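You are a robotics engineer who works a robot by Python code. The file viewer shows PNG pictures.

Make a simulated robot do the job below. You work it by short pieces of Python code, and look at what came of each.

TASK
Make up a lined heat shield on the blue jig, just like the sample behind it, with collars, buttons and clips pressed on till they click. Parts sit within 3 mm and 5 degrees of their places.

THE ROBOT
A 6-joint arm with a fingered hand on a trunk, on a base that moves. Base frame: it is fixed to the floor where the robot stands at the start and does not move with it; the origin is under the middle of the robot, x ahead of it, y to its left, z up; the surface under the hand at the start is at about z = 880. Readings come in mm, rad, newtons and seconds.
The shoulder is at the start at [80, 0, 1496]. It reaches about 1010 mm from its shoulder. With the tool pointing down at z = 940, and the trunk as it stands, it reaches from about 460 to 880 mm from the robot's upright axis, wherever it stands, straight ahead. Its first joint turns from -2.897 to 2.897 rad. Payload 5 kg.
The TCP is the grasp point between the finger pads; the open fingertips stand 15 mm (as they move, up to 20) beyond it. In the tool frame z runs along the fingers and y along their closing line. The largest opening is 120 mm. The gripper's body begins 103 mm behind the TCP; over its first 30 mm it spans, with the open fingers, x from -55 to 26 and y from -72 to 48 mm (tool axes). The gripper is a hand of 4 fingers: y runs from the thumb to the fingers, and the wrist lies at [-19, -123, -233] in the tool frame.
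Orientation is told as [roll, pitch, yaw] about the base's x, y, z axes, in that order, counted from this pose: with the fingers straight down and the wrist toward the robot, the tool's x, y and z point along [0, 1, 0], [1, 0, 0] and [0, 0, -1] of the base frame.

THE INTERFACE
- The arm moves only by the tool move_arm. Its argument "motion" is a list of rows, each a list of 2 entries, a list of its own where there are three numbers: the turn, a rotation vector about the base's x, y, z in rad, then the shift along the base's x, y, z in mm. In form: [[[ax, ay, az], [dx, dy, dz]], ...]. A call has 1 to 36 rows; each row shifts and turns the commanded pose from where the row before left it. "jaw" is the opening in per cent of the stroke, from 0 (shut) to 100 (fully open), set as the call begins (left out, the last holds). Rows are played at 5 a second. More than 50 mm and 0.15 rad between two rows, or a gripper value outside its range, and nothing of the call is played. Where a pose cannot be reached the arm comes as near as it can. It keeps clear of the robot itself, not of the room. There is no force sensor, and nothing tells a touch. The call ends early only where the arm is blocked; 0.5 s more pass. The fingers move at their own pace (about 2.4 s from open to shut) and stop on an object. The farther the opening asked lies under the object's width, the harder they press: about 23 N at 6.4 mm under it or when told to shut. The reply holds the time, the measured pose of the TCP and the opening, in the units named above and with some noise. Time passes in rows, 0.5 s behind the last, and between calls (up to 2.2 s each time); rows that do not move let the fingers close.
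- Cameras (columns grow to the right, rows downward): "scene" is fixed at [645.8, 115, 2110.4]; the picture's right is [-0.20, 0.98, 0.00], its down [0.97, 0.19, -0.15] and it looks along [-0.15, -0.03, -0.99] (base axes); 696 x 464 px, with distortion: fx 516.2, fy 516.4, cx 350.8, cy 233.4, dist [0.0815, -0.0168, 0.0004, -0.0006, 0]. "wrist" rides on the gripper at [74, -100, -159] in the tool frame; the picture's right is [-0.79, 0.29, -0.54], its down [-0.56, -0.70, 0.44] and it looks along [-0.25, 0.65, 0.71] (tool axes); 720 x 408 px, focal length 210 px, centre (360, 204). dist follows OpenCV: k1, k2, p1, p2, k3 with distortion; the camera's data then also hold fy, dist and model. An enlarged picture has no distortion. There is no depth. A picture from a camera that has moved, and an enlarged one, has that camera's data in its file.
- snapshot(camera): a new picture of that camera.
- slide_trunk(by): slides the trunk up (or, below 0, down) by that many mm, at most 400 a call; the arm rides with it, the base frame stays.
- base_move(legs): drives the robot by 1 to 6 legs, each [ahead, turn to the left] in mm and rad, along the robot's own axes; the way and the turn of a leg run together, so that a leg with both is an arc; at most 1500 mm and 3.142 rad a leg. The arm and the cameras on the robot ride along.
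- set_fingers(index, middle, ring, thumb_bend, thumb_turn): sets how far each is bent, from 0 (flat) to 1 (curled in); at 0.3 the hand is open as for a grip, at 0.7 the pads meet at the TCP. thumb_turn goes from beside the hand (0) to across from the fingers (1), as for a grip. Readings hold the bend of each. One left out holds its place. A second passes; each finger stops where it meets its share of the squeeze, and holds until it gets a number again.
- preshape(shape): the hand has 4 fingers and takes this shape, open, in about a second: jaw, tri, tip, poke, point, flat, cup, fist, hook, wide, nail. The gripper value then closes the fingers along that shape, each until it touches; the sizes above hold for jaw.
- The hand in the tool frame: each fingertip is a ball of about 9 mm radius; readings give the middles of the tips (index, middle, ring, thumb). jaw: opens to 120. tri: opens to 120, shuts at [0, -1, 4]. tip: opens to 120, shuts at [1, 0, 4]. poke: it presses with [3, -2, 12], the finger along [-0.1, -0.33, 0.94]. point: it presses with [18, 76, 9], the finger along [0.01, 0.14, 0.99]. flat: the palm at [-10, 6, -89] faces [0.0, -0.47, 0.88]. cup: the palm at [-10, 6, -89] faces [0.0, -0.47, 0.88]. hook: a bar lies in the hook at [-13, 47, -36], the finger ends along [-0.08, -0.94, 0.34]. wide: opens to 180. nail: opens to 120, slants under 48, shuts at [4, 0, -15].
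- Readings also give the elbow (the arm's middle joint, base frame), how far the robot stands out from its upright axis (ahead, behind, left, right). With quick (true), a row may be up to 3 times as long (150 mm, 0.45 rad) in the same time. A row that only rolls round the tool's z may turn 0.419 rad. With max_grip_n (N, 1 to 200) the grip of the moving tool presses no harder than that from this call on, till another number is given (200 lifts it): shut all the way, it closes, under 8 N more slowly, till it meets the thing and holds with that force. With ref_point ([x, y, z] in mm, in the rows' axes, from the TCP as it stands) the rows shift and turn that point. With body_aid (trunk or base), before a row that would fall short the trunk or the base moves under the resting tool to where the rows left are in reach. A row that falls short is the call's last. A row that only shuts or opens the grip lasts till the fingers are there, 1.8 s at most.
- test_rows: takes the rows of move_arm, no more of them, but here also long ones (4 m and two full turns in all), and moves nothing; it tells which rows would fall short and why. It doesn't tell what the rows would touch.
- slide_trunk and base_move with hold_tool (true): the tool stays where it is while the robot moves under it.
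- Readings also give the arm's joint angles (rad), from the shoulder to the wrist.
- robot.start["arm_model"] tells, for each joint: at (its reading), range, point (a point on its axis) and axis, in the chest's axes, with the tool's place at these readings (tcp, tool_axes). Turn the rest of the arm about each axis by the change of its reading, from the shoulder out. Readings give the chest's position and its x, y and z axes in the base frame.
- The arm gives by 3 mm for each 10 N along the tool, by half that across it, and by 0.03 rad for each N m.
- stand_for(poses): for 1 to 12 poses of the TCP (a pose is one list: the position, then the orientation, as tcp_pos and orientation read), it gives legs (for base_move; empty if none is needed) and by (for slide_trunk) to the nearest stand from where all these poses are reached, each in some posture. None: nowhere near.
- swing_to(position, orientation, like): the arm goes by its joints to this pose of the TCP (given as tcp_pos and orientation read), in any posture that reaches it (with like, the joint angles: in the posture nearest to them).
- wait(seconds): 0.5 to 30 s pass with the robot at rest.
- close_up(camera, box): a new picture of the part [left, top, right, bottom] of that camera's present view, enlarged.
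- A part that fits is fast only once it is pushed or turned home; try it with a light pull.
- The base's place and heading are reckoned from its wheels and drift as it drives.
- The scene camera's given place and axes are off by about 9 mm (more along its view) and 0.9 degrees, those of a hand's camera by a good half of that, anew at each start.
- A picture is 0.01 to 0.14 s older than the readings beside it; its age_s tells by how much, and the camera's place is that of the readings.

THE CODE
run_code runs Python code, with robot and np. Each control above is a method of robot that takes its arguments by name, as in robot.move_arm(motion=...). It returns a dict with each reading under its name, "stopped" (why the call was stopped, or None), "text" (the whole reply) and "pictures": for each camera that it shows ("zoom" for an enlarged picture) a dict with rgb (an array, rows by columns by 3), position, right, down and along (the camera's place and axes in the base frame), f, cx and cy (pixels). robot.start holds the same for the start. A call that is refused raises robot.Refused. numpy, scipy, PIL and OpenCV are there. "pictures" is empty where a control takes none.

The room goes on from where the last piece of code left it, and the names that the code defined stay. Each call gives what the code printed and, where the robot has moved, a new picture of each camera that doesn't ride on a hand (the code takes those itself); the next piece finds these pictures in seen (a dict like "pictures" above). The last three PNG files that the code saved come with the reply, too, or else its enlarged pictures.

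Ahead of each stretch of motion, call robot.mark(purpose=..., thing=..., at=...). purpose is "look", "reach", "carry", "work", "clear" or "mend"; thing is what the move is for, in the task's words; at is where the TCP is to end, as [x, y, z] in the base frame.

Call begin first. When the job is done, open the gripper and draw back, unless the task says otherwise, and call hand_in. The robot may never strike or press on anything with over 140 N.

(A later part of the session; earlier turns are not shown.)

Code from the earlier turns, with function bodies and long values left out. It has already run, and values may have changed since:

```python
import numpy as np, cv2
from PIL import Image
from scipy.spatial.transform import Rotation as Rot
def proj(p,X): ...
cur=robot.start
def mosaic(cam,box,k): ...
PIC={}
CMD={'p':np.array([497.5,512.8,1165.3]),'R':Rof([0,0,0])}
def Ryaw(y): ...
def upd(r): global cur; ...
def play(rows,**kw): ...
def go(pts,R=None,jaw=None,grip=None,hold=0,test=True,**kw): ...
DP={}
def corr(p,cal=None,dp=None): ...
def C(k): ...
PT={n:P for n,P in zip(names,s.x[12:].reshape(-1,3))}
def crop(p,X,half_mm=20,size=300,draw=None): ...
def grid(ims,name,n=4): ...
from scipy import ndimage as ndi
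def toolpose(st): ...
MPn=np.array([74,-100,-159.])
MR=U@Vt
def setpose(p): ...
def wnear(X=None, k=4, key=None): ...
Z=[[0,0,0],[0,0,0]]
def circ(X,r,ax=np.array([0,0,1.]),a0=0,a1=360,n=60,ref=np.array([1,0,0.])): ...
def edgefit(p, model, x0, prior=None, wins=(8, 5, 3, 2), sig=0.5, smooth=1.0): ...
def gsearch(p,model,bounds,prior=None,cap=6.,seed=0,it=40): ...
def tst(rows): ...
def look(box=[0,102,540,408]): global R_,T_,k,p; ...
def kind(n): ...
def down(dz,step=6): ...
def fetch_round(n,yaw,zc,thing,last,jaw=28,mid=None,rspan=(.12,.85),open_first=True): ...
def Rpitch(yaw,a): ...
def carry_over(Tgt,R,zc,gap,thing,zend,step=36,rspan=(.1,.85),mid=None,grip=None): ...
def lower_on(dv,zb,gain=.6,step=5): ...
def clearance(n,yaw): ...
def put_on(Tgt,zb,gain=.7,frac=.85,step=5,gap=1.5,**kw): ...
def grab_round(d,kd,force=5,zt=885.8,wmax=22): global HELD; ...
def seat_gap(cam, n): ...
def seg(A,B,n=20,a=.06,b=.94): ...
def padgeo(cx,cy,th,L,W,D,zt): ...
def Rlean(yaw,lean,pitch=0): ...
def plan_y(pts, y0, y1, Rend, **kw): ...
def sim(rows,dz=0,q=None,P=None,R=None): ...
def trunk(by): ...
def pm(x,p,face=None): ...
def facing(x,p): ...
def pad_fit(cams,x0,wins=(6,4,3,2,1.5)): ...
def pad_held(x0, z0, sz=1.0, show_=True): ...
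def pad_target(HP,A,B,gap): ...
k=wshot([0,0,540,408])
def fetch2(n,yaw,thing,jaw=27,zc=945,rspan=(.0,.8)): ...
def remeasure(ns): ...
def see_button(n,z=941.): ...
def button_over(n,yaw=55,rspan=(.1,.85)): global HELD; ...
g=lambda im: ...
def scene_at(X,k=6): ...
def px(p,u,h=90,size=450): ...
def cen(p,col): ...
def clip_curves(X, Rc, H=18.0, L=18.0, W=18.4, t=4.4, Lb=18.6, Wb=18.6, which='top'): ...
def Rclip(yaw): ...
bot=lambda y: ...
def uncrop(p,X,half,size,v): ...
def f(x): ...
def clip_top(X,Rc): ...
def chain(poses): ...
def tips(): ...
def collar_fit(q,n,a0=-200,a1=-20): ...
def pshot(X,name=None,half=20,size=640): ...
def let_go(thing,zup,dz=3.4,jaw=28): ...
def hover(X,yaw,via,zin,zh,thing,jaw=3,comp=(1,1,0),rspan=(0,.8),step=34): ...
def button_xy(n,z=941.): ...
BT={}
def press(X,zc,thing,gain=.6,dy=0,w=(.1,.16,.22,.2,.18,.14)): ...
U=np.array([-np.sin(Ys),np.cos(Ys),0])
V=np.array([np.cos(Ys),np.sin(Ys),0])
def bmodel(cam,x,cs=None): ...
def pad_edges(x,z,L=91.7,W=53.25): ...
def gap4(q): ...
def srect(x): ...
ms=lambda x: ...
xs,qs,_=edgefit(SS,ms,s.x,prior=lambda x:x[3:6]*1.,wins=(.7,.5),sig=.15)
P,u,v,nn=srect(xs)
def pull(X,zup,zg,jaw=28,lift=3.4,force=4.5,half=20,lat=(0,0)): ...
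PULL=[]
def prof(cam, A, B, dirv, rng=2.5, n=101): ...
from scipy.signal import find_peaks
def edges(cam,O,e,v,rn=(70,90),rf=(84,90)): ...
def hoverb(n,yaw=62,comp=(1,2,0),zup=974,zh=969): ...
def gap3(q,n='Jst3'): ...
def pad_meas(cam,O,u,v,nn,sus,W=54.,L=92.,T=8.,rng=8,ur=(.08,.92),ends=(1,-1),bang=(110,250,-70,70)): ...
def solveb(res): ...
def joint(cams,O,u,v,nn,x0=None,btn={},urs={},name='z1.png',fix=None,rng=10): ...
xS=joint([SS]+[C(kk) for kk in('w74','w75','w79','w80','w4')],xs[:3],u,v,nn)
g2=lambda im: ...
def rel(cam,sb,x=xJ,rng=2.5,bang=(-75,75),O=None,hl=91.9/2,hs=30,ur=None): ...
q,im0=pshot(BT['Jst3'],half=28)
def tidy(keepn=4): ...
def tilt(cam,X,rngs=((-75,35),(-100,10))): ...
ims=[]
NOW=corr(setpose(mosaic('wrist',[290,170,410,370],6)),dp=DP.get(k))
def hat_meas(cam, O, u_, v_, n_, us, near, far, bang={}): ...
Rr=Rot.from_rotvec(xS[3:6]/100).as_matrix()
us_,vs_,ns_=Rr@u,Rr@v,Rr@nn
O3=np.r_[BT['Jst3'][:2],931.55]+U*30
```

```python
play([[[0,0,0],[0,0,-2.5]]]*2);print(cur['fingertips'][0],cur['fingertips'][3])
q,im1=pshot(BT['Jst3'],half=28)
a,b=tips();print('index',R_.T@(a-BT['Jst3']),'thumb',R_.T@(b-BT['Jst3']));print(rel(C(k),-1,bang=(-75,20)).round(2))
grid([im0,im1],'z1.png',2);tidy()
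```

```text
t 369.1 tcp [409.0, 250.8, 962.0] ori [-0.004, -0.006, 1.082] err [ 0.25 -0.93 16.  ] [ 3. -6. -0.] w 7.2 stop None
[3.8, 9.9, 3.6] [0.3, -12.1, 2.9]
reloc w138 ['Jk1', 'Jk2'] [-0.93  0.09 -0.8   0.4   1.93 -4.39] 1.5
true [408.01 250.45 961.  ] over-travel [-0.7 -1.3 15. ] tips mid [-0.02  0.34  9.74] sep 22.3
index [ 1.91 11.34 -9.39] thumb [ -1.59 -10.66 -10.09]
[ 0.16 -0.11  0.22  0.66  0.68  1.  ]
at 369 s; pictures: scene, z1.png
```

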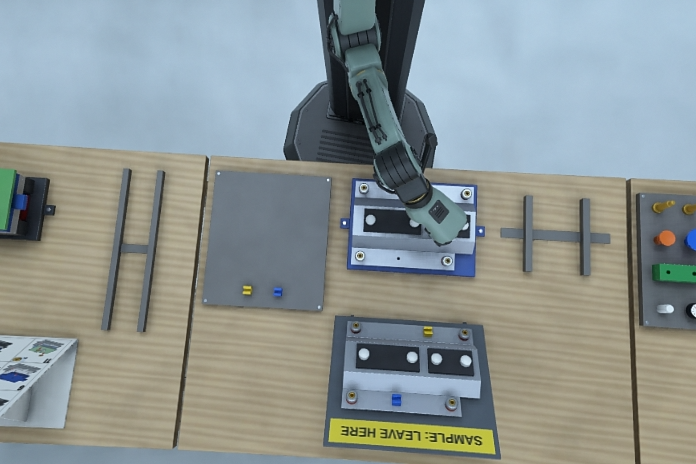

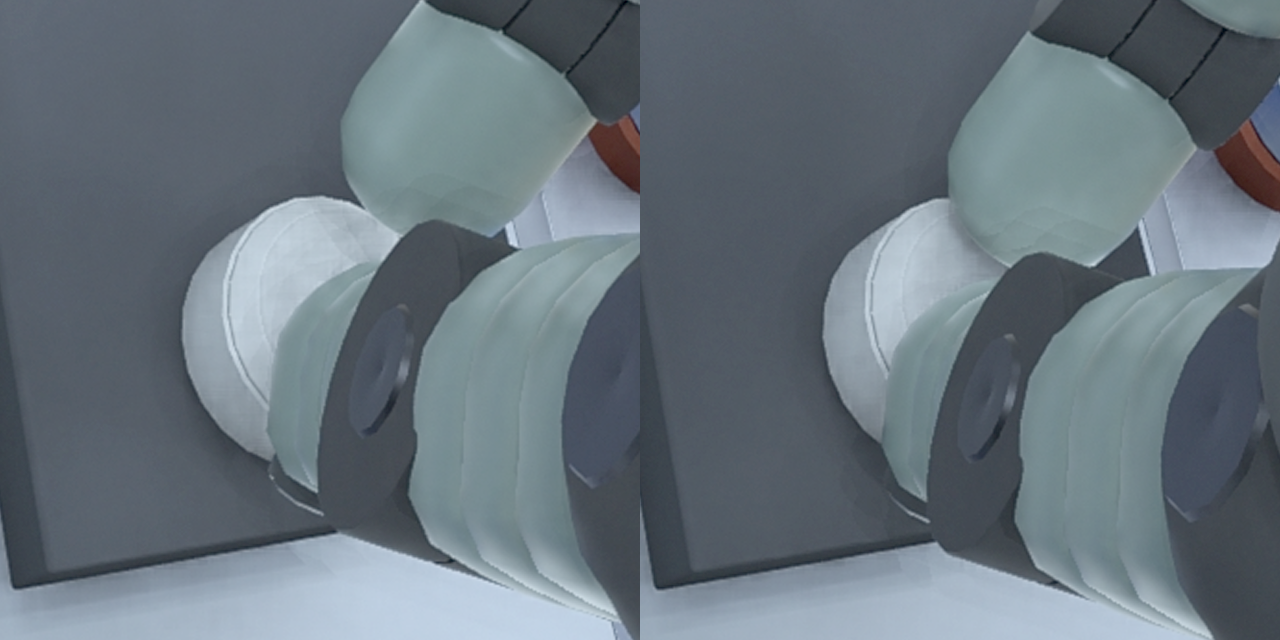

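```python
c=CMD['p'];robot.mark(purpose='work',thing='button',at=[c[0],c[1],958.])
grid(pull(BT['Jst3'],967.5,954.3,jaw=26,lift=3.6,half=32,force=5.5,lat=(-.3,-.2)),'z1.png',3)
for q_ in PULL:print(rel(q_,-1,bang=(-80,10)).round(2))
tidy()
```

```text
t 370.2 tcp [407.8, 250.5, 968.3] ori [0.002, 0.005, 1.081] err [-0.95 -1.23  0.8 ] [-3.  4. -1.] w 3.9 stop None
t 372.3 tcp [406.4, 249.4, 956.1] ori [0.002, 0.005, 1.081] err [-2.05 -2.13  1.8 ] [-3.  4. -1.] w 30.9 stop None
reloc w139 ['Jk1', 'Jk2'] [ 0.56  0.91 -0.81  1.07  0.72 -2.8 ] 1.1
true [407.   250.17 955.27] over-travel [-1.5 -1.4  1. ] tips mid [-0.05 -1.03  3.53] sep 49.1
t 374.2 tcp [406.2, 249.3, 956.6] ori [0.002, 0.005, 1.081] err [-2.25 -2.23  2.3 ] [-3.  4. -1.] w 15.8 stop None
[1.7, 16.1, 4.9] [0.3, -18.9, 4.3]
reloc w140 ['Jk1', 'Jk2'] [ 0.59  0.96 -0.78  1.07  0.64 -2.67] 1.1
true [406.83 250.14 955.8 ] over-travel [-1.6 -1.4  1.5] tips mid [-0.46 -0.77  3.21] sep 35.0
t 375.1 tcp [406.3, 250.2, 957.5] ori [0.002, 0.005, 1.081] err [-2.15 -1.33 -0.4 ] [-3.  4. -1.] w 15.6 stop None
[1.7, 16.1, 4.9] [0.3, -18.3, 4.1]
reloc w141 ['Jk1', 'Jk2'] [ 0.5   0.33 -0.5   0.2   0.89 -2.84] 1.1
true [406.81 250.26 956.91] over-travel [-1.6 -1.3 -1. ] tips mid [-0.33 -0.39  4.42] sep 34.4
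[ 0.25 -0.01  0.22  0.67  0.73  1.  ]
[0.54 0.12 0.22 0.67 0.68 0.98]
[0.5  0.11 0.22 0.66 0.63 0.98]
at 375 s; pictures: scene, z1.png
```

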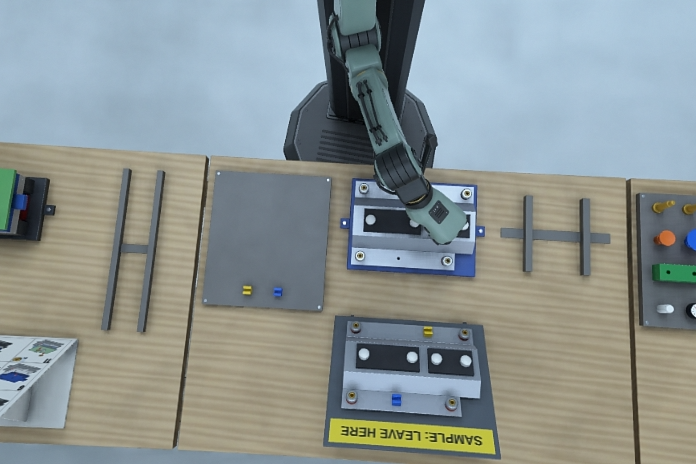

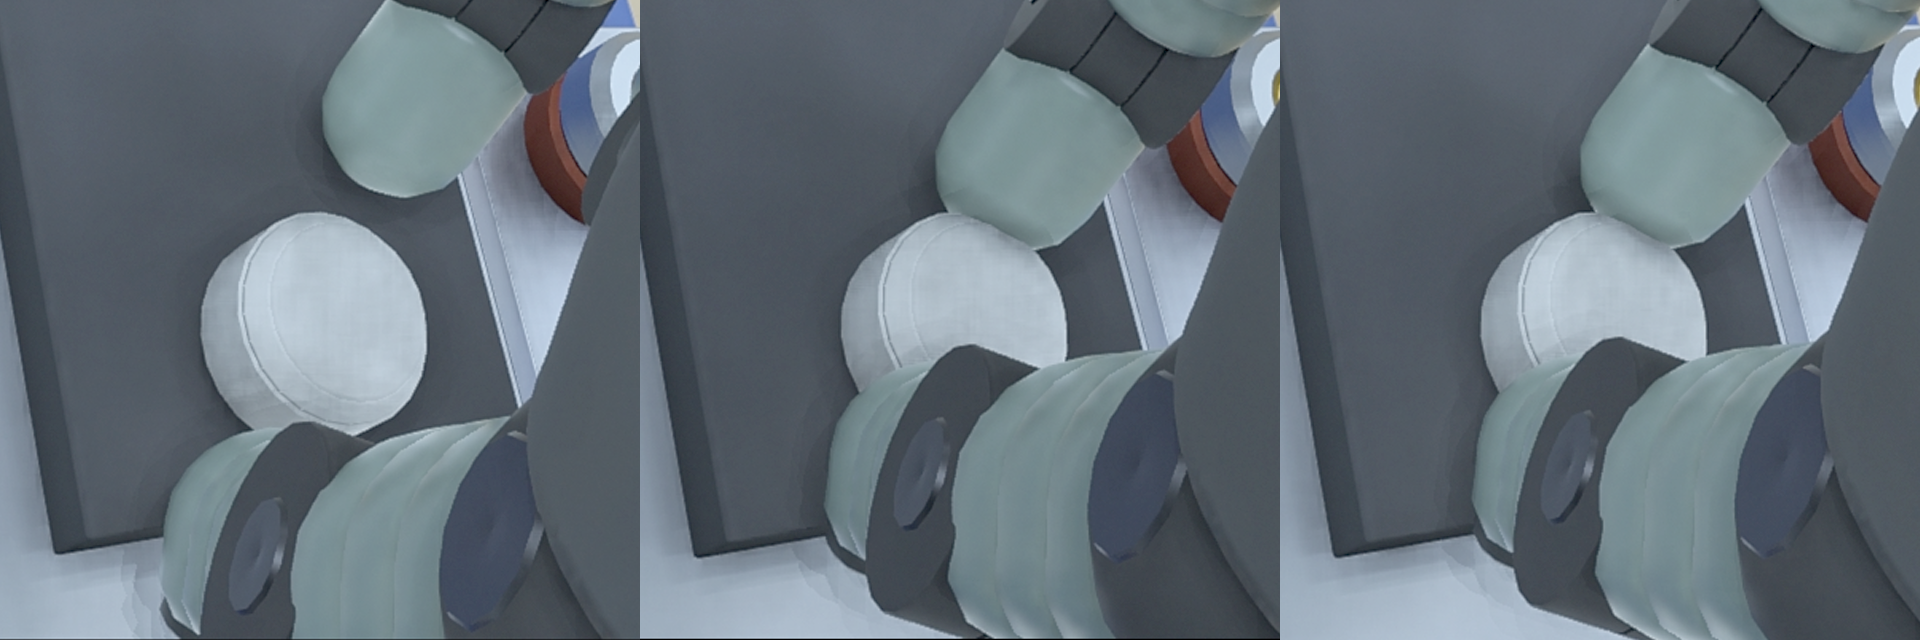

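```python
play([[[0,0,0],[0,0,1.]]]*2);print(cur['fingertips'][0],cur['fingertips'][3])
q,im=pshot(BT['Jst3'],half=32);print(rel(q,-1,bang=(-80,10)).round(2))
grid([g(crop(PULL[2],BT['Jst3'],32,640)),im],'z1.png',2);tidy()
```

```text
t 376.0 tcp [406.7, 250.0, 960.5] ori [0.001, 0.003, 1.083] err [-1.75 -1.53  0.6 ] [-2.  2.  1.] w 13.5 stop None
[1.5, 15.2, 3.9] [0.0, -17.1, 2.7]
reloc w142 ['Jk1', 'Jk2'] [-0.17  0.67 -0.83  0.42  0.95 -4.49] 1.3
true [406.62 250.24 959.59] over-travel [-1.8 -1.3 -0.3] tips mid [-0.22 -0.38  8.29] sep 32.4
[0.46 0.09 0.21 0.66 0.64 1.  ]
at 376 s; pictures: scene, z1.png
```

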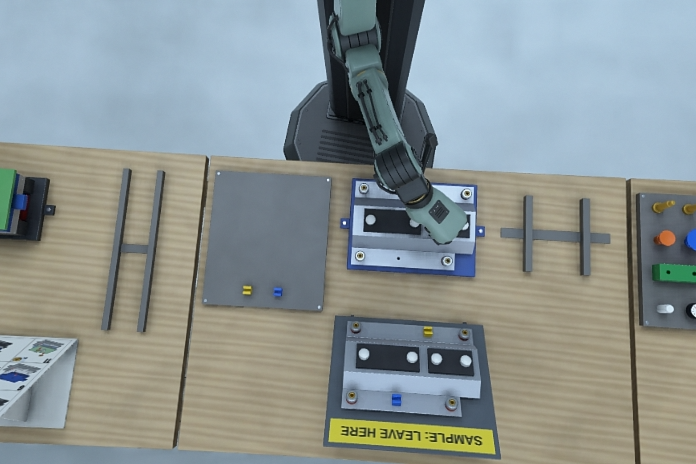

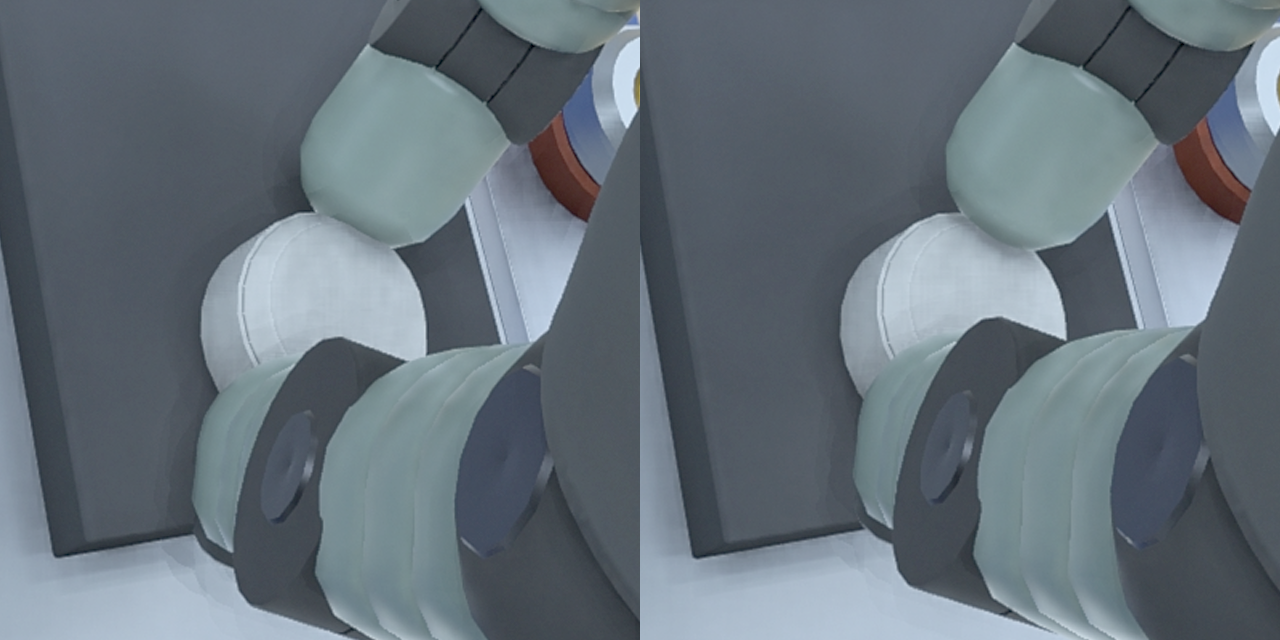

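```python
BT['Jst2']=BT['Jst3']-50.7*U-.3*V
def hoverb(n,yaw=62,comp=(1.3,1.2,0),zup=975,zh=970):
    X=BT[n];R=Ryaw(yaw);P=X-R@[1.0,-.5,0]+comp;c=CMD['p'].copy()
    robot.mark(purpose='reach',thing='button',at=[P[0],P[1],961.])
    go([(c[0],c[1],zup),(P[0],P[1],zup),(P[0],P[1],zh)],R,rad=12,step=20,jaw=3,grip=200)
    print(cur['fingertips'][0],cur['fingertips'][3]);return pshot(X,half=32)
q,im0=hoverb('Jst2');tidy()
def bpos(q,n,bang=(-80,20)):
    # apparent place of the button against the hat's near edge and the long pad's end
    O=np.r_[BT[n][:2],931.55];t,b=prof(q,O-U*14-V*35,O+U*14-V*35,V,3,121);gd=ndi.gaussian_filter1d(b,2,order=1);vn=t[np.argmax(gd[:100])]+.5
    B0=O+[0,0,8];ref=q['position']-B0
    mb=lambda z:[circ(B0+U*z[0]+V*z[1]+[0,0,.45],10.93,np.array([0,0,1.]),bang[0],bang[1],40,ref)]
    z,_=gsearch(q,mb,[(-4,4),(-4,4)],it=14,cap=15);z,qb,_=edgefit(q,mb,z,wins=(3,2,1.5));sv=-(ref@V)/ref[2]
    print(n,'u',z[0].round(2),'v-hat',(z[1]-vn).round(2),'h if centred',((z[1]-vn)/sv).round(2),qb)
def wide(X):
    t,R=toolpose(cur);Rc=R@MR;p_=corr(dict(cam='wrist',position=t+R@MPn,right=Rc[:,0],down=Rc[:,1],along=Rc[:,2],f=210.25,cx=360,cy=204));u_=proj(p_,X)
    return corr(setpose(mosaic('wrist',[round(u_[0]-75),round(u_[1]-28),round(u_[0]+45),round(u_[1]+40)],6)),dp=DP.get(k))
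qw=wide(BT['Jst2']);bpos(qw,'Jst2');bpos(NOW,'Jst3');bpos(NOW,'Jst4');bpos(NOW,'Jst2')
grid([im0],'z1.png',1)
```

```text
t 377.7 tcp [411.9, 197.5, 970.2] ori [0.001, 0.004, 1.083] err [-2.53 -3.49  0.2 ] [-3.  3.  1.] w 3.5 stop None
[2.8, 7.1, 3.7] [-0.2, -9.6, 2.9]
reloc w143 ['tsFR', 'TC', 'Jk1'] [ 0.12  1.3   0.38  1.59  0.18 -1.76] 0.9
true [412.08 198.85 970.65] over-travel [-2.3 -2.1  0.6] tips mid [-1.68 -1.46 19.35] sep 17.0
Jst2 u 0.52 v-hat 0.9 h if centred 1.46 1.0
Jst3 u 0.04 v-hat 1.09 h if centred 1.7 1.0
Jst4 u 0.42 v-hat 0.44 h if centred 0.69 1.0
Jst2 u -0.27 v-hat 0.87 h if centred 1.37 1.0
at 378 s; pictures: scene, z1.png
```

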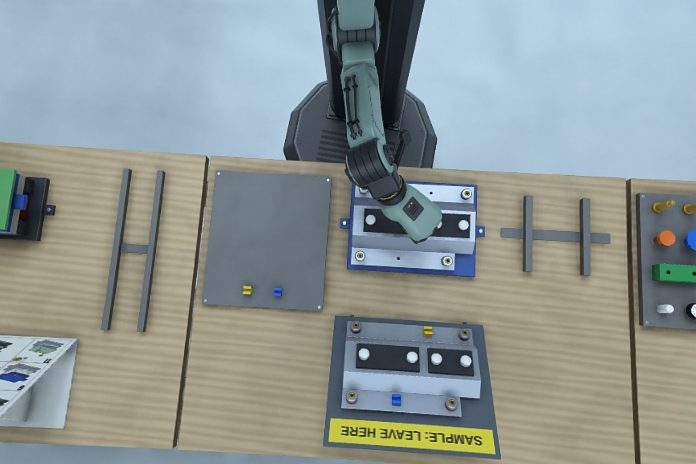

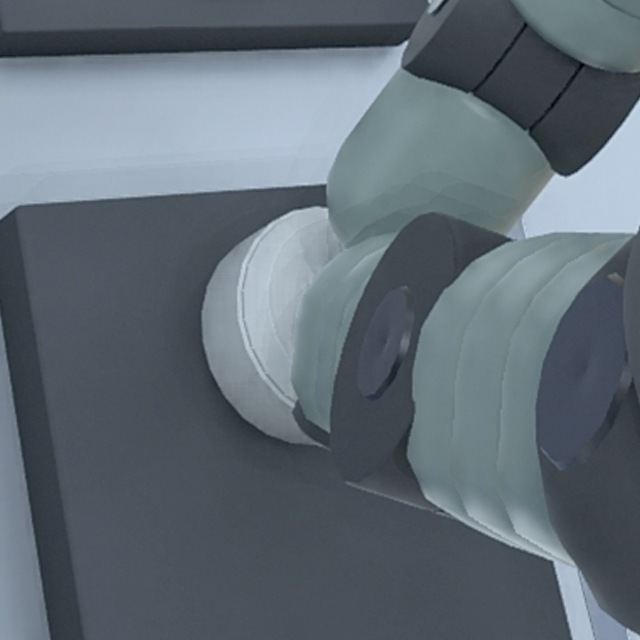

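```python
a,b=tips();e=BT['Jst2']+U*.3-(a+b)/2;e[2]=0;e*=.75
c=CMD['p'];robot.mark(purpose='work',thing='button',at=[c[0],c[1],961.])
h=c[2]-962
play([[[0,0,0],(e*l+[0,0,-h*w_]).tolist()] for l,w_ in zip((.7,.3,0,0),(.2,.3,.3,.2))])
print(cur['fingertips'][0],cur['fingertips'][3]);q,im1=pshot(BT['Jst2'],half=32);bpos(wide(BT['Jst2']),'Jst2');tidy()
grid([im0,im1],'z1.png',2)
```

```text
t 378.9 tcp [414.9, 199.6, 964.4] ori [0.001, 0.002, 1.08] err [-0.76 -2.72  2.4 ] [-1.  2. -2.] w 2.2 stop None
[1.8, 10.2, 4.8] [-0.9, -11.9, 3.4]
reloc w144 ['tsFR', 'TC', 'Jk1'] [-0.4   0.54 -0.31  0.44  0.67  0.49] 0.4
true [414.36 200.26 964.04] over-travel [-1.3 -2.1  2. ] tips mid [ 1.54 -0.1  11.94] sep 22.3
Jst2 u 0.55 v-hat 0.87 h if centred 1.4 1.0
at 379 s; pictures: scene, z1.png
```

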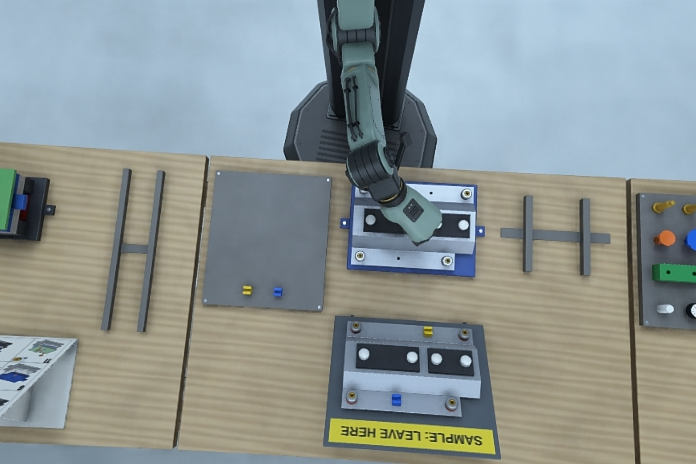

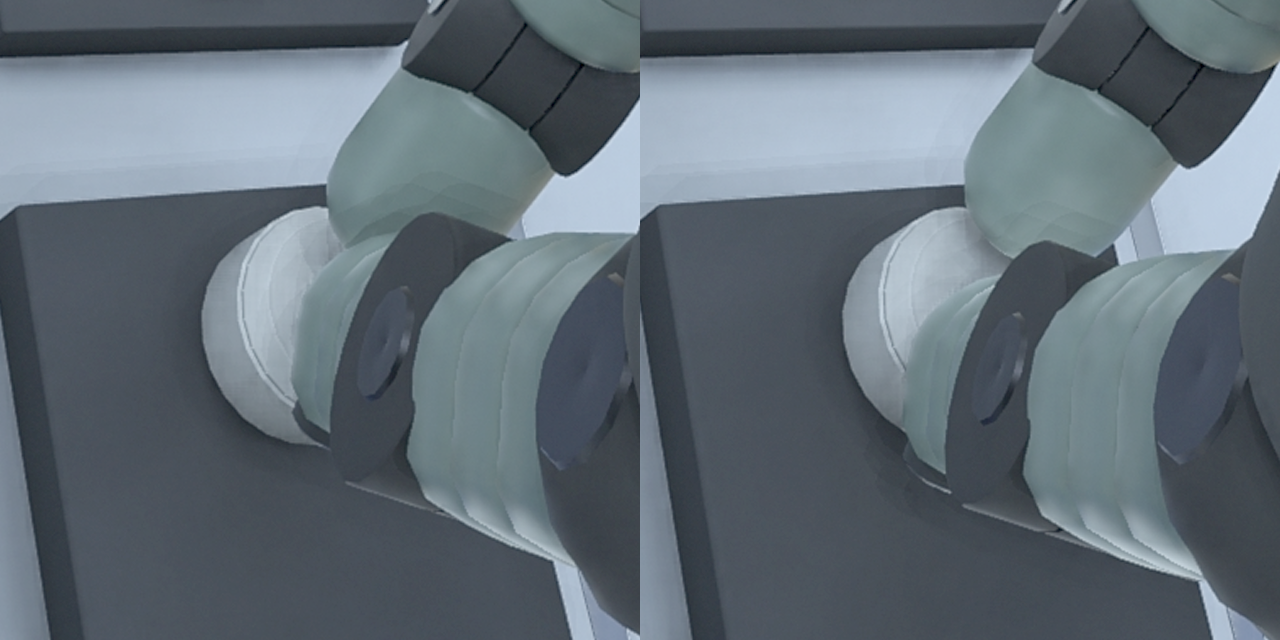

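```python
play([[[0,0,0],[0,0,-2.4]]]*4)
print(cur['fingertips'][0],cur['fingertips'][3]);q,im2=pshot(BT['Jst2'],half=32);bpos(wide(BT['Jst2']),'Jst2');tidy()
grid([im1,im2],'z1.png',2)
```

```text
t 380.1 tcp [415.2, 200.3, 961.2] ori [-0.001, 0.0, 1.08] err [-0.46 -2.02  8.8 ] [-0. -1. -2.] w 5.9 stop None
[2.9, 12.1, 5.6] [-0.9, -11.9, 3.4]
reloc w145 ['tsFR', 'TC', 'Jk1'] [-0.47 -0.19  0.11 -0.09 -0.23 -0.19] 0.4
true [414.77 200.08 961.33] over-travel [-0.9 -2.2  8.9] tips mid [1.93 0.81 8.83] sep 24.4
Jst2 u 0.32 v-hat 0.49 h if centred 0.77 1.0
at 380 s; pictures: scene, z1.png
```

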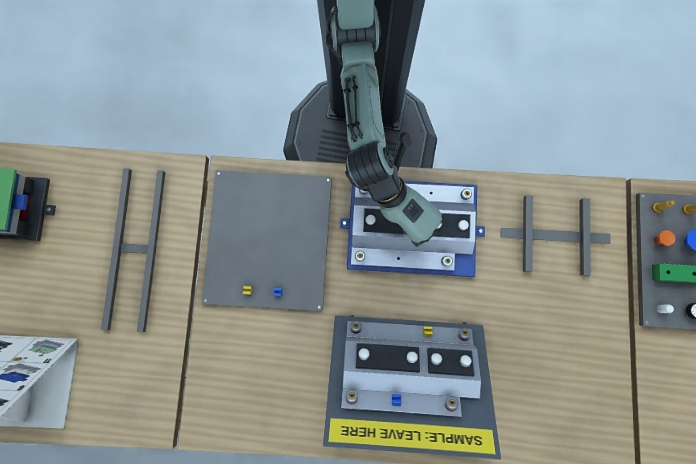

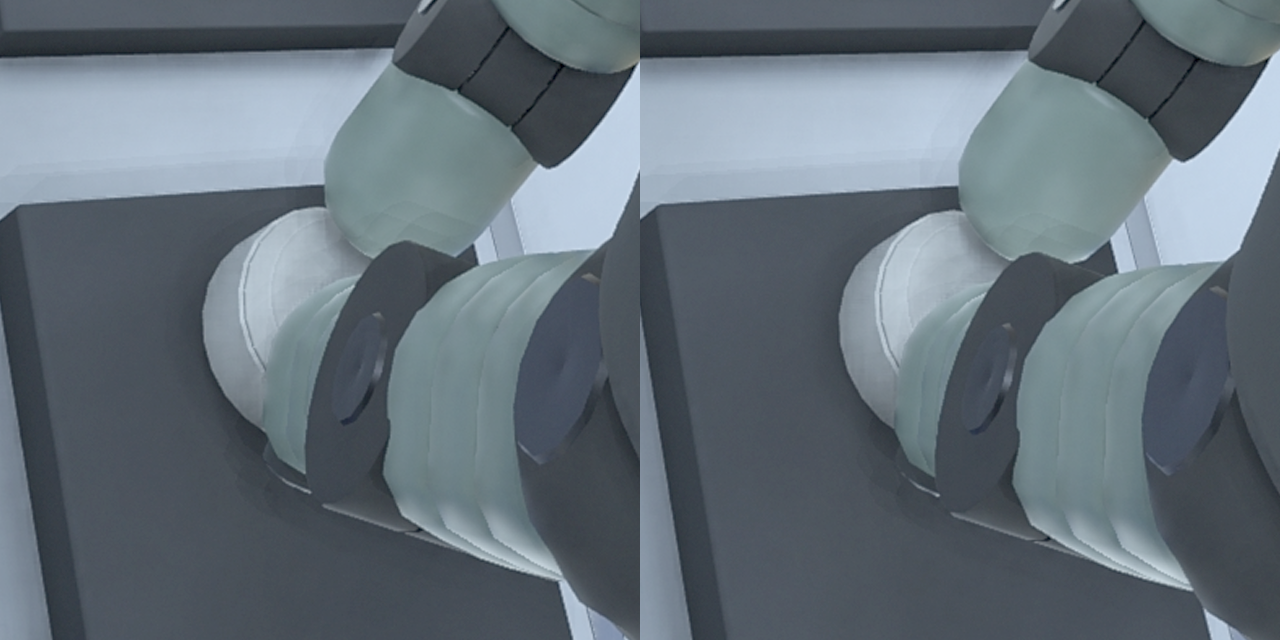

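```python
for kk in('w142','w143','w144','w145'):
    if PIC[kk]['rgb'] is not None:print(kk,rel(C(kk),-1,bang=(-75,75) if kk!='w142' else(-80,10)).round(2),rel(C(kk),1).round(2))
q3=wnear(key=k,X=BT['Jst3'],k=6);q4=wnear(key=k,X=BT['Jst4'],k=6)
SN=scene_at(BT['Jst4']-U*30)
def tilt_full(cam,X):
    return tilt(cam,X,((-75,75),(-100,100)))
x3,ql,i3=tilt_full(q3,np.r_[BT['Jst3'][:2],941.5]);x4,ql4,i4=tilt_full(q4,np.r_[BT['Jst4'][:2],941.]);print(x3,ql,x4,ql4)
grid([i3,i4,g(crop(SN,BT['Jst4']-U*30,55,400))],'z1.png',3)
```

```text
w142 [0.49 0.06 0.21 0.66 0.69 1.  ] [-0.04 -0.37  0.55  0.66  0.93  1.  ]
w143 [0.74 0.02 0.48 0.63 1.   1.  ] [-0.   -0.42  0.8   0.62  0.93  1.  ]
w144 [0.8  0.04 0.49 0.64 1.   1.  ] [-0.05 -0.4   0.82  0.64  0.92  1.  ]
w145 [0.8  0.09 0.5  0.65 1.   1.  ] [-0.06 -0.41  0.84  0.65  0.93  1.  ]
[ 0.93  0.25 -1.71 -1.92] 0.975 [ 0.86  0.4  -1.87 -3.13] 1.0
at 380 s; pictures: z1.png
```

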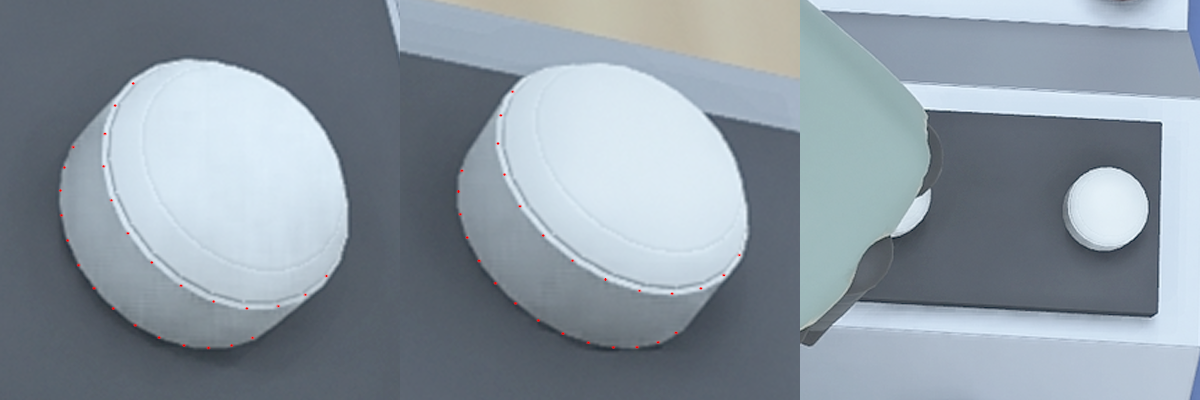

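```python
c=CMD['p'].copy();robot.mark(purpose='clear',thing='button',at=[c[0],c[1],972.])
q,im0=hoverb('Jst1',comp=(1.3,1.0,0));tidy();bpos(wide(BT['Jst1']),'Jst1')
a,b=tips();assert np.linalg.norm(((a+b)/2-BT['Jst1'])[:2])<4
q,im1=press(BT['Jst1'],952,'button',gain=.65,dy=0,w=(.14,.2,.2,.16,.15,.15));bpos(wide(BT['Jst1']),'Jst1');tidy()
grid([im0,g(crop(q,BT['Jst1'],32,640))],'z1.png',2)
```

```text
t 382.2 tcp [427.4, 99.2, 970.1] ori [0.001, 0.001, 1.081] err [-0.2  -2.36  0.1 ] [-0.  1. -1.] w 2.9 stop None
[1.7, 11.0, 4.8] [0.0, -11.9, 2.8]
reloc w146 ['scrL', 'tsFR', 'TA', 'Jk1'] [ 0.15 -0.58  0.61  0.08  0.86  0.03] 0.5
true [427.42  98.63 970.62] over-travel [-0.2 -2.9  0.6] tips mid [ 1.26 -1.96 18.82] sep 23.0
Jst1 u 0.25 v-hat 0.91 h if centred 1.5 1.0
t 383.9 tcp [426.4, 100.8, 962.8] ori [-0.004, -0.002, 1.082] err [-0.38 -2.04 10.8 ] [-0. -4. -0.] w 2.8 stop None
[1.7, 11.0, 4.8] [-0.1, -11.3, 3.2]
reloc w147 ['scrL', 'tsFR', 'TA', 'Jk1'] [-0.34  0.7  -0.36 -0.3   0.24 -0.35] 0.8
true [426.04 101.42 962.4 ] over-travel [-0.7 -1.4 10.4] tips mid [ 0.1   1.07 10.4 ] sep 22.4
Jst1 u 0.17 v-hat 0.99 h if centred 1.54 1.0
at 384 s; pictures: scene, z1.png
```

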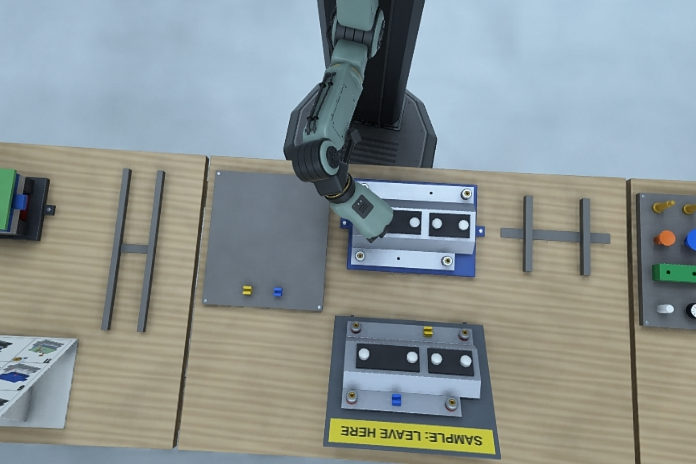

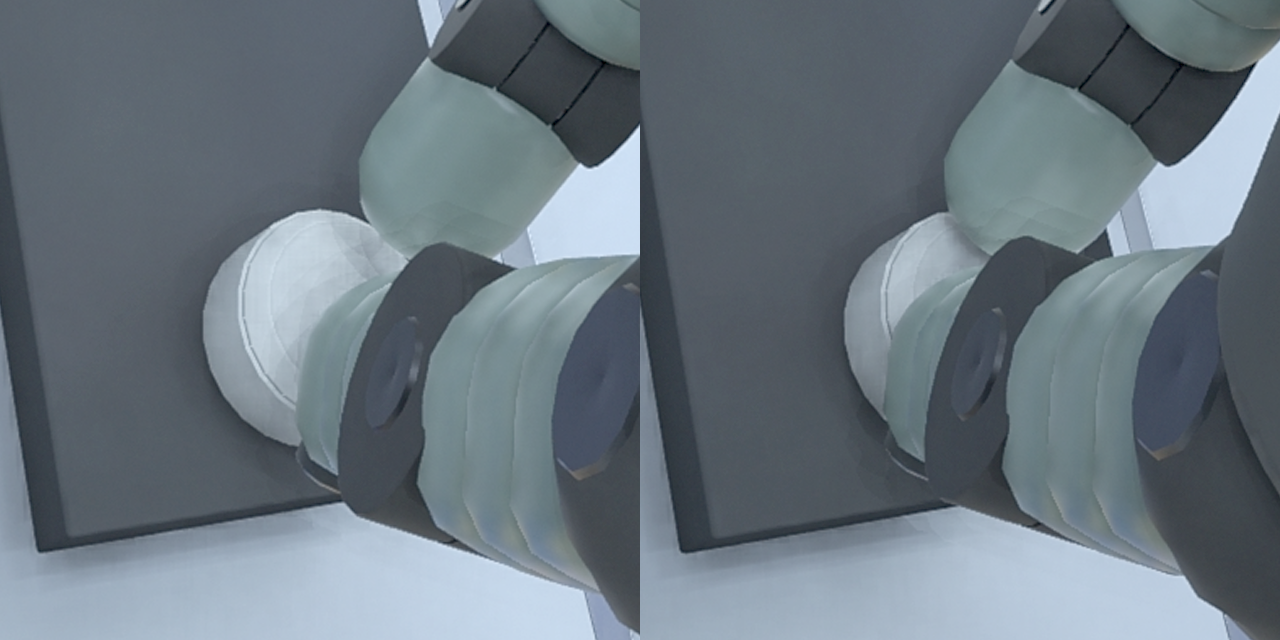

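```python
c=CMD['p'].copy();robot.mark(purpose='clear',thing='button',at=[c[0],c[1],976.])
h=976-c[2];play([[[0,0,0],[0,0,h*w]] for w in(.25,.3,.3,.15)])
upd(robot.preshape(shape='nail'))
R=Rpitch(56,.02);P=np.r_[BT['Jst1'][:2],933.5]-R@[3.6,-.8,0]+[1,1.3,0]
robot.mark(purpose='reach',thing='button',at=[P[0],P[1],932.])
rv=Rot.from_matrix(R@CMD['R'].T).as_rotvec();d=P-CMD['p']
rows=[[(rv/9).tolist(),[d[0]/9,d[1]/9,-.8]]]*9;hz=d[2]+7.2
rows+=[[[0,0,0],[0,0,hz*w]] for w in(.12,.2,.24,.22,.14,.08)]
assert tst(rows)=='OK';play(rows,jaw=27)
print(cur['fingertips'][0],cur['fingertips'][3]);q,im0=pshot(BT['Jst1'],half=32);tidy();grid([im0],'z1.png',1)
```

```text
t 385.2 tcp [426.6, 101.0, 976.0] ori [0.002, 0.004, 1.08] err [-0.18 -1.84  0.  ] [-3.  4. -2.] w 5.3 stop None
t 386.1 tcp [426.5, 101.0, 975.9] ori [0.002, 0.005, 1.082] err [-0.28 -1.84 -0.1 ] [-3.  4. -0.] w 107.2 stop None
t 390.0 tcp [428.4, 97.4, 935.7] ori [0.0, 0.021, 0.984] err [-1.22 -3.14  2.22] [-1.  1.  7.] w 32.6 stop None
[2.7, 25.2, -14.7] [2.8, -26.4, -17.0]
reloc w148 ['tsFR', 'TA', 'Jk1'] [-0.66  0.93 -0.97 -0.48 -0.19 -1.52] 0.8
true [427.83  98.08 934.73] over-travel [-1.8 -2.5  1.2] tips mid [ 0.21 -1.2   2.59] sep 51.7
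at 390 s; pictures: scene, z1.png
```

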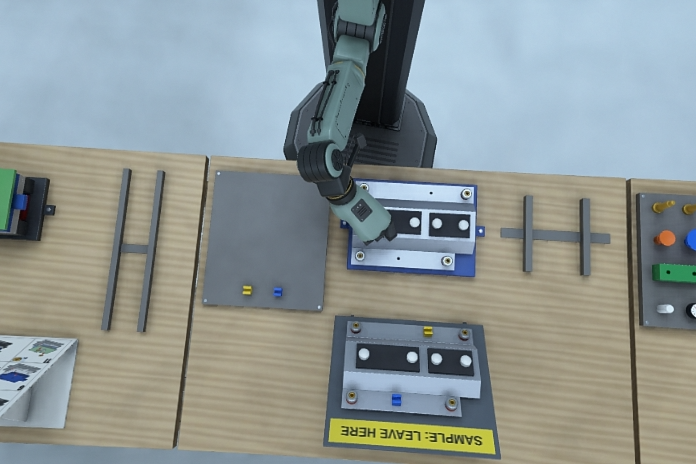

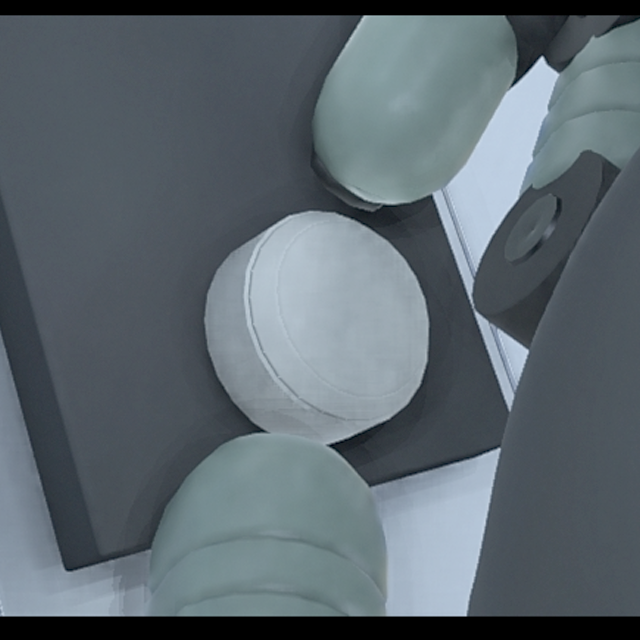

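```python
def nailpull(n,lift=4.5,zt=932.4):
    a,b=tips();e=BT[n]-(a+b)/2;e[2]=0;e*=.5
    c=CMD['p'];robot.mark(purpose='work',thing='button',at=[c[0],c[1],936.])
    dz=min(0,zt-T_[2]);play([[[0,0,0],[e[0],e[1],dz*.6]],[[0,0,0],[0,0,dz*.4]]])
    play([Z,Z,Z],jaw=0,max_grip_n=5)
    if cur['width']>20.5: play([Z,Z],jaw=0,max_grip_n=5)
    print(cur['fingertips'][0],cur['fingertips'][3]);q1,i1=pshot(BT[n],half=40);w1=wide(BT[n]);bpos(w1,n,(-70,0))
    play([[[0,0,0],[0,0,lift/3]]]*3)
    print(cur['fingertips'][0],cur['fingertips'][3]);q2,i2=pshot(BT[n],half=40);w2=wide(BT[n]);bpos(w2,n,(-70,0));tidy()
    grid([g(crop(w1,BT[n]-V*10,42,700)),g(crop(w2,BT[n]-V*10,42,700))],'z1.png',2)
nailpull('Jst1')
```

```text
t 390.8 tcp [428.4, 99.0, 935.0] ori [-0.001, 0.015, 0.981] err [-1.11 -2.14  3.85] [ 4. -4.  4.] w 32.8 stop None
t 392.5 tcp [428.5, 99.2, 934.5] ori [0.001, 0.019, 0.981] err [-1.01 -1.94  3.35] [1. 0. 4.] w 19.5 stop None
[4.6, 16.8, -15.6] [3.0, -19.8, -17.0]
reloc w149 ['scrL', 'tsFR', 'TA', 'Jk1'] [-0.05 -0.34 -1.19 -1.7  -0.52  0.01] 0.6
true [428.53  98.59 933.3 ] over-travel [-1.  -2.6  2.1] tips mid [-0.47 -0.86  1.63] sep 36.7
Jst1 u 0.13 v-hat 1.3 h if centred 1.73 1.0
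t 393.7 tcp [428.6, 99.4, 935.1] ori [-0.001, 0.025, 0.983] err [-0.91 -1.74 -0.55] [-5.  2.  6.] w 17.7 stop None
[3.8, 17.1, -15.1] [3.0, -19.8, -17.0]
reloc w150 ['scrL', 'tsFR', 'TA', 'Jk1'] [-0.27 -0.52  0.56  0.32  1.28 -1.22] 1.2
true [428.17  98.79 935.53] over-travel [-1.3 -2.4 -0.1] tips mid [-0.36 -0.7   3.61] sep 37.0
Jst1 u -0.07 v-hat 1.22 h if centred 1.67 1.0
at 394 s; pictures: scene, z1.png
```

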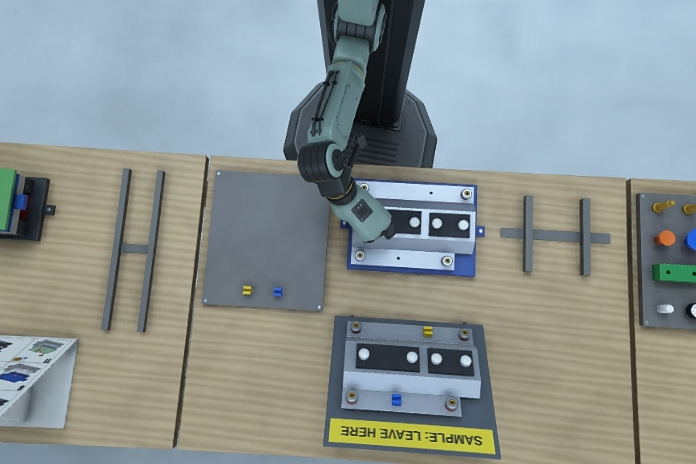

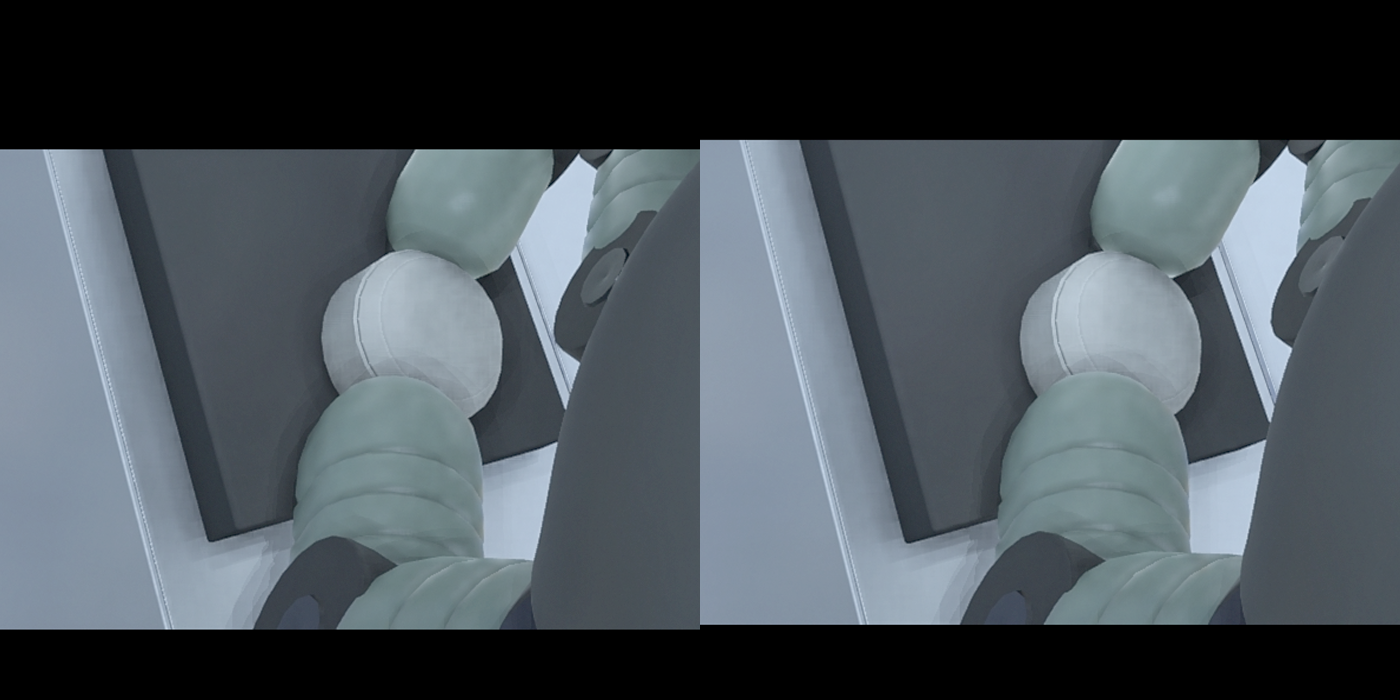

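```python
kprev=k;w1=wide(BT['Jst1'])
play([[[0,0,0],[0,0,1.5]]]*2)
print(cur['fingertips'][0],cur['fingertips'][3]);q2,i2=pshot(BT['Jst1'],half=40);w2=wide(BT['Jst1']);bpos(w2,'Jst1',(-70,0))
def raw(kk):return corr(PIC[kk])
grid([g(crop(w1,BT['Jst1']-V*10,42,600)),g(crop(w2,BT['Jst1']-V*10,42,600)),g(crop(C(kprev),PT['TA']-[0,0,15],40,600)),g(crop(C(k),PT['TA']-[0,0,15],40,600))],'z1.png',2);tidy()
```

```text
t 394.3 tcp [428.3, 98.3, 938.9] ori [-0.001, 0.023, 0.983] err [-1.21 -2.84  0.25] [-3.  1.  6.] w 16.9 stop None
[3.3, 16.3, -14.1] [3.0, -19.8, -17.0]
reloc w151 ['scrL', 'tsFR', 'TA', 'Jk1'] [ 0.21  1.13 -0.93  0.02  0.99 -1.2 ] 1.1
true [428.4   99.3  937.85] over-travel [-1.1 -1.8 -0.8] tips mid [-0.17 -0.69  5.44] sep 36.2
Jst1 u -0.13 v-hat 1.21 h if centred 1.67 1.0
at 394 s; pictures: scene, z1.png
```

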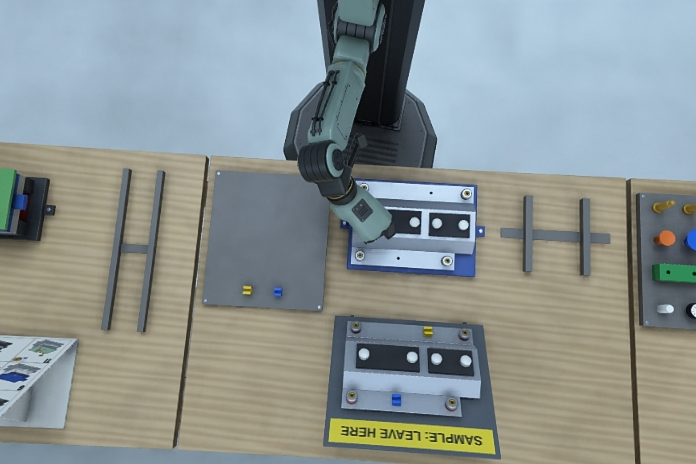

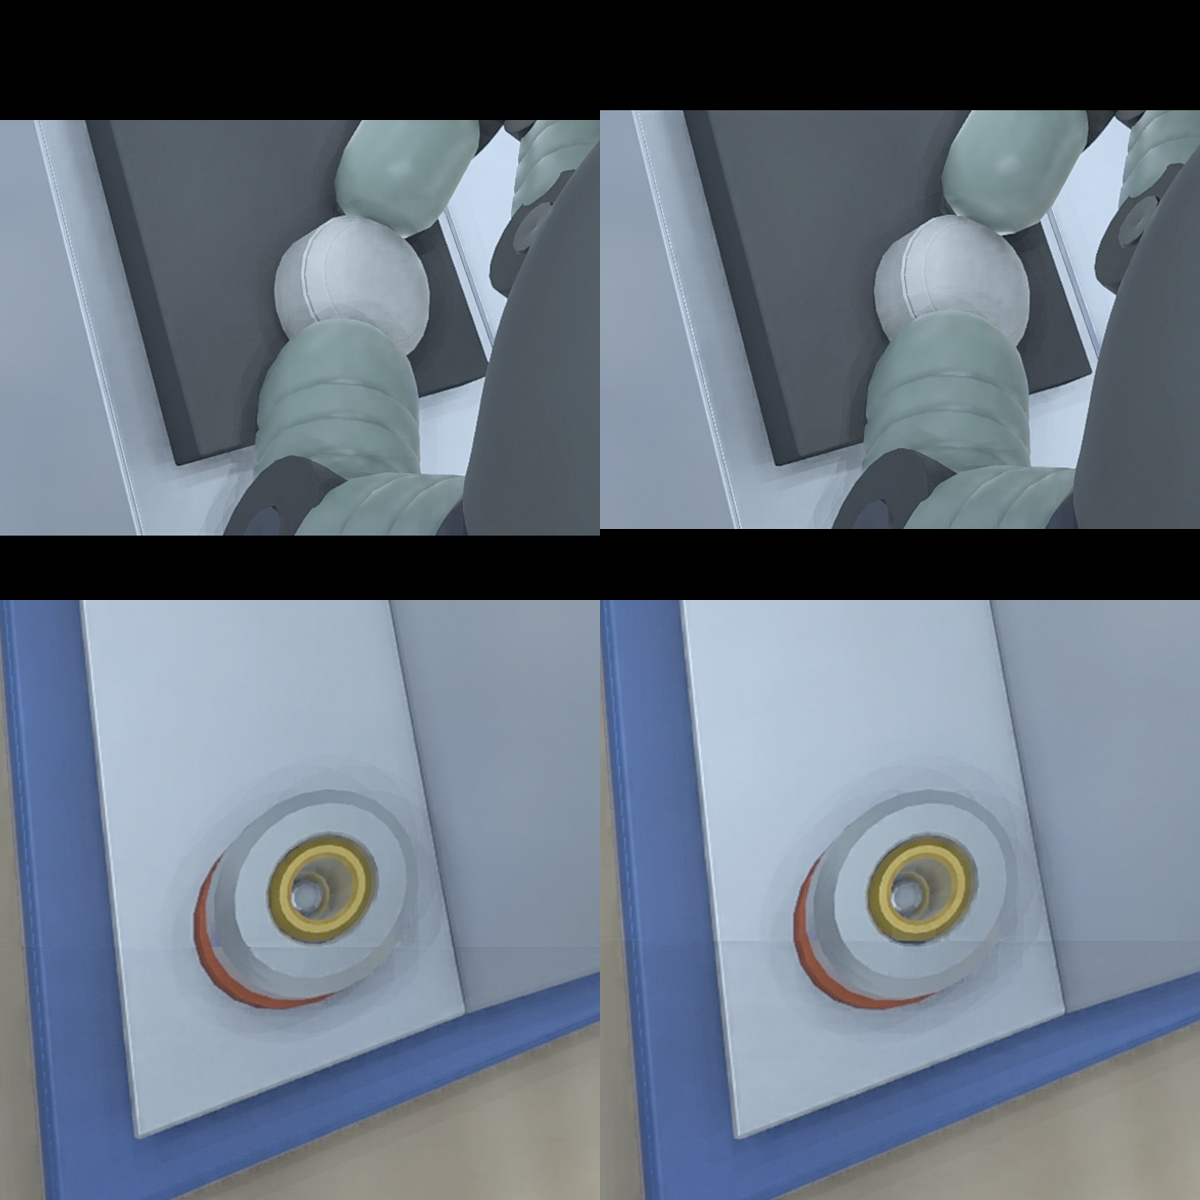

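```python
def nail_to(n,last='button',zc=952,yaw=56):
    c=CMD['p'].copy();robot.mark(purpose='clear',thing=last,at=[c[0],c[1],float(zc)]);play([Z],jaw=27)
    R=Rpitch(yaw,.02);P=np.r_[BT[n][:2],935]-R@[3.4,-.8,0]+[1.3,2,0]
    robot.mark(purpose='reach',thing='button',at=[P[0],P[1],933.5])
    go([(c[0],c[1],zc),(P[0],P[1],zc),P],R,rad=10,step=22)
    print(cur['fingertips'][0],cur['fingertips'][3]);return pshot(BT[n],half=32)
def nailpull(n,lift=6,zt=933.2,force=9):
    a,b=tips();e=BT[n]-(a+b)/2;e[2]=0;e*=.5;assert np.linalg.norm(e)<2.5
    c=CMD['p'];robot.mark(purpose='work',thing='button',at=[c[0],c[1],937.])
    dz=min(0,zt-T_[2]);play([[[0,0,0],[e[0],e[1],dz*.6]],[[0,0,0],[0,0,dz*.4]]])
    play([Z,Z,Z],jaw=0,max_grip_n=force)
    if cur['width']>20.5: play([Z,Z],jaw=0,max_grip_n=force)
    print(cur['fingertips'][0],cur['fingertips'][3]);q1,i1=pshot(BT[n],half=40);w1=wide(BT[n]);bpos(w1,n,(-70,0));s1=scene_at(PT['TD'])
    play([[[0,0,0],[0,0,lift/3]]]*3)
    print(cur['fingertips'][0],cur['fingertips'][3]);q2,i2=pshot(BT[n],half=40);w2=wide(BT[n]);bpos(w2,n,(-70,0));s2=scene_at(PT['TD']);tidy()
    grid([g(crop(w1,BT[n]-V*10,42,600)),g(crop(w2,BT[n]-V*10,42,600)),crop(s1,PT['TD'],30,600),crop(s2,PT['TD'],30,600)],'z1.png',2)
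nail_to('Jst2');nailpull('Jst2')
```

```text
t 395.8 tcp [428.4, 99.0, 938.6] ori [-0.001, 0.023, 0.983] err [-1.11 -2.14 -0.05] [-3.  1.  6.] w 33.8 stop None
t 398.0 tcp [415.2, 198.6, 935.2] ori [-0.001, 0.025, 0.983] err [-1.38 -1.98  0.22] [-5.  2.  6.] w 33.8 stop None
[3.0, 24.3, -14.8] [3.3, -27.3, -17.3]
reloc w152 ['TC', 'TD', 'Jk1'] [-0.46 -0.14  0.33 -0.44  0.09 -0.01] 1.2
true [414.72 198.38 935.5 ] over-travel [-1.9 -2.2  0.5] tips mid [-0.53 -0.59  3.58] sep 51.7
t 398.7 tcp [415.2, 199.8, 935.6] ori [-0.001, 0.023, 0.983] err [-1.65 -1.08  2.91] [-3.  1.  6.] w 33.5 stop None
t 400.8 tcp [415.3, 199.7, 936.1] ori [-0.001, 0.025, 0.982] err [-1.55 -1.18  3.41] [-5.  2.  5.] w 15.8 stop None
[4.6, 14.3, -15.5] [2.8, -19.8, -17.3]
reloc w153 ['TC', 'Jk1'] [ 0.35 -0.23 -1.59 -0.08 -0.15  0.43] 0.3
true [415.66 199.5  934.53] over-travel [-1.2 -1.4  1.8] tips mid [-0.75 -0.2   2.99] sep 34.2
Jst2 u 0.29 v-hat 0.66 h if centred 0.89 1.0
t 401.7 tcp [415.8, 198.4, 937.6] ori [-0.001, 0.025, 0.982] err [-1.05 -2.48 -1.09] [-5.  2.  5.] w 13.0 stop None
[4.7, 14.5, -13.8] [2.6, -19.9, -15.6]
reloc w154 ['TC', 'TD', 'Jk1'] [ 0.17  1.68  0.09 -0.28  0.64  0.3 ] 1.2
true [415.86 200.07 937.6 ] over-travel [-1.  -0.8 -1.1] tips mid [-0.49  0.35  4.37] sep 34.5
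Jst2 u 0.17 v-hat 0.64 h if centred 0.9 1.0
at 402 s; pictures: scene, z1.png
```

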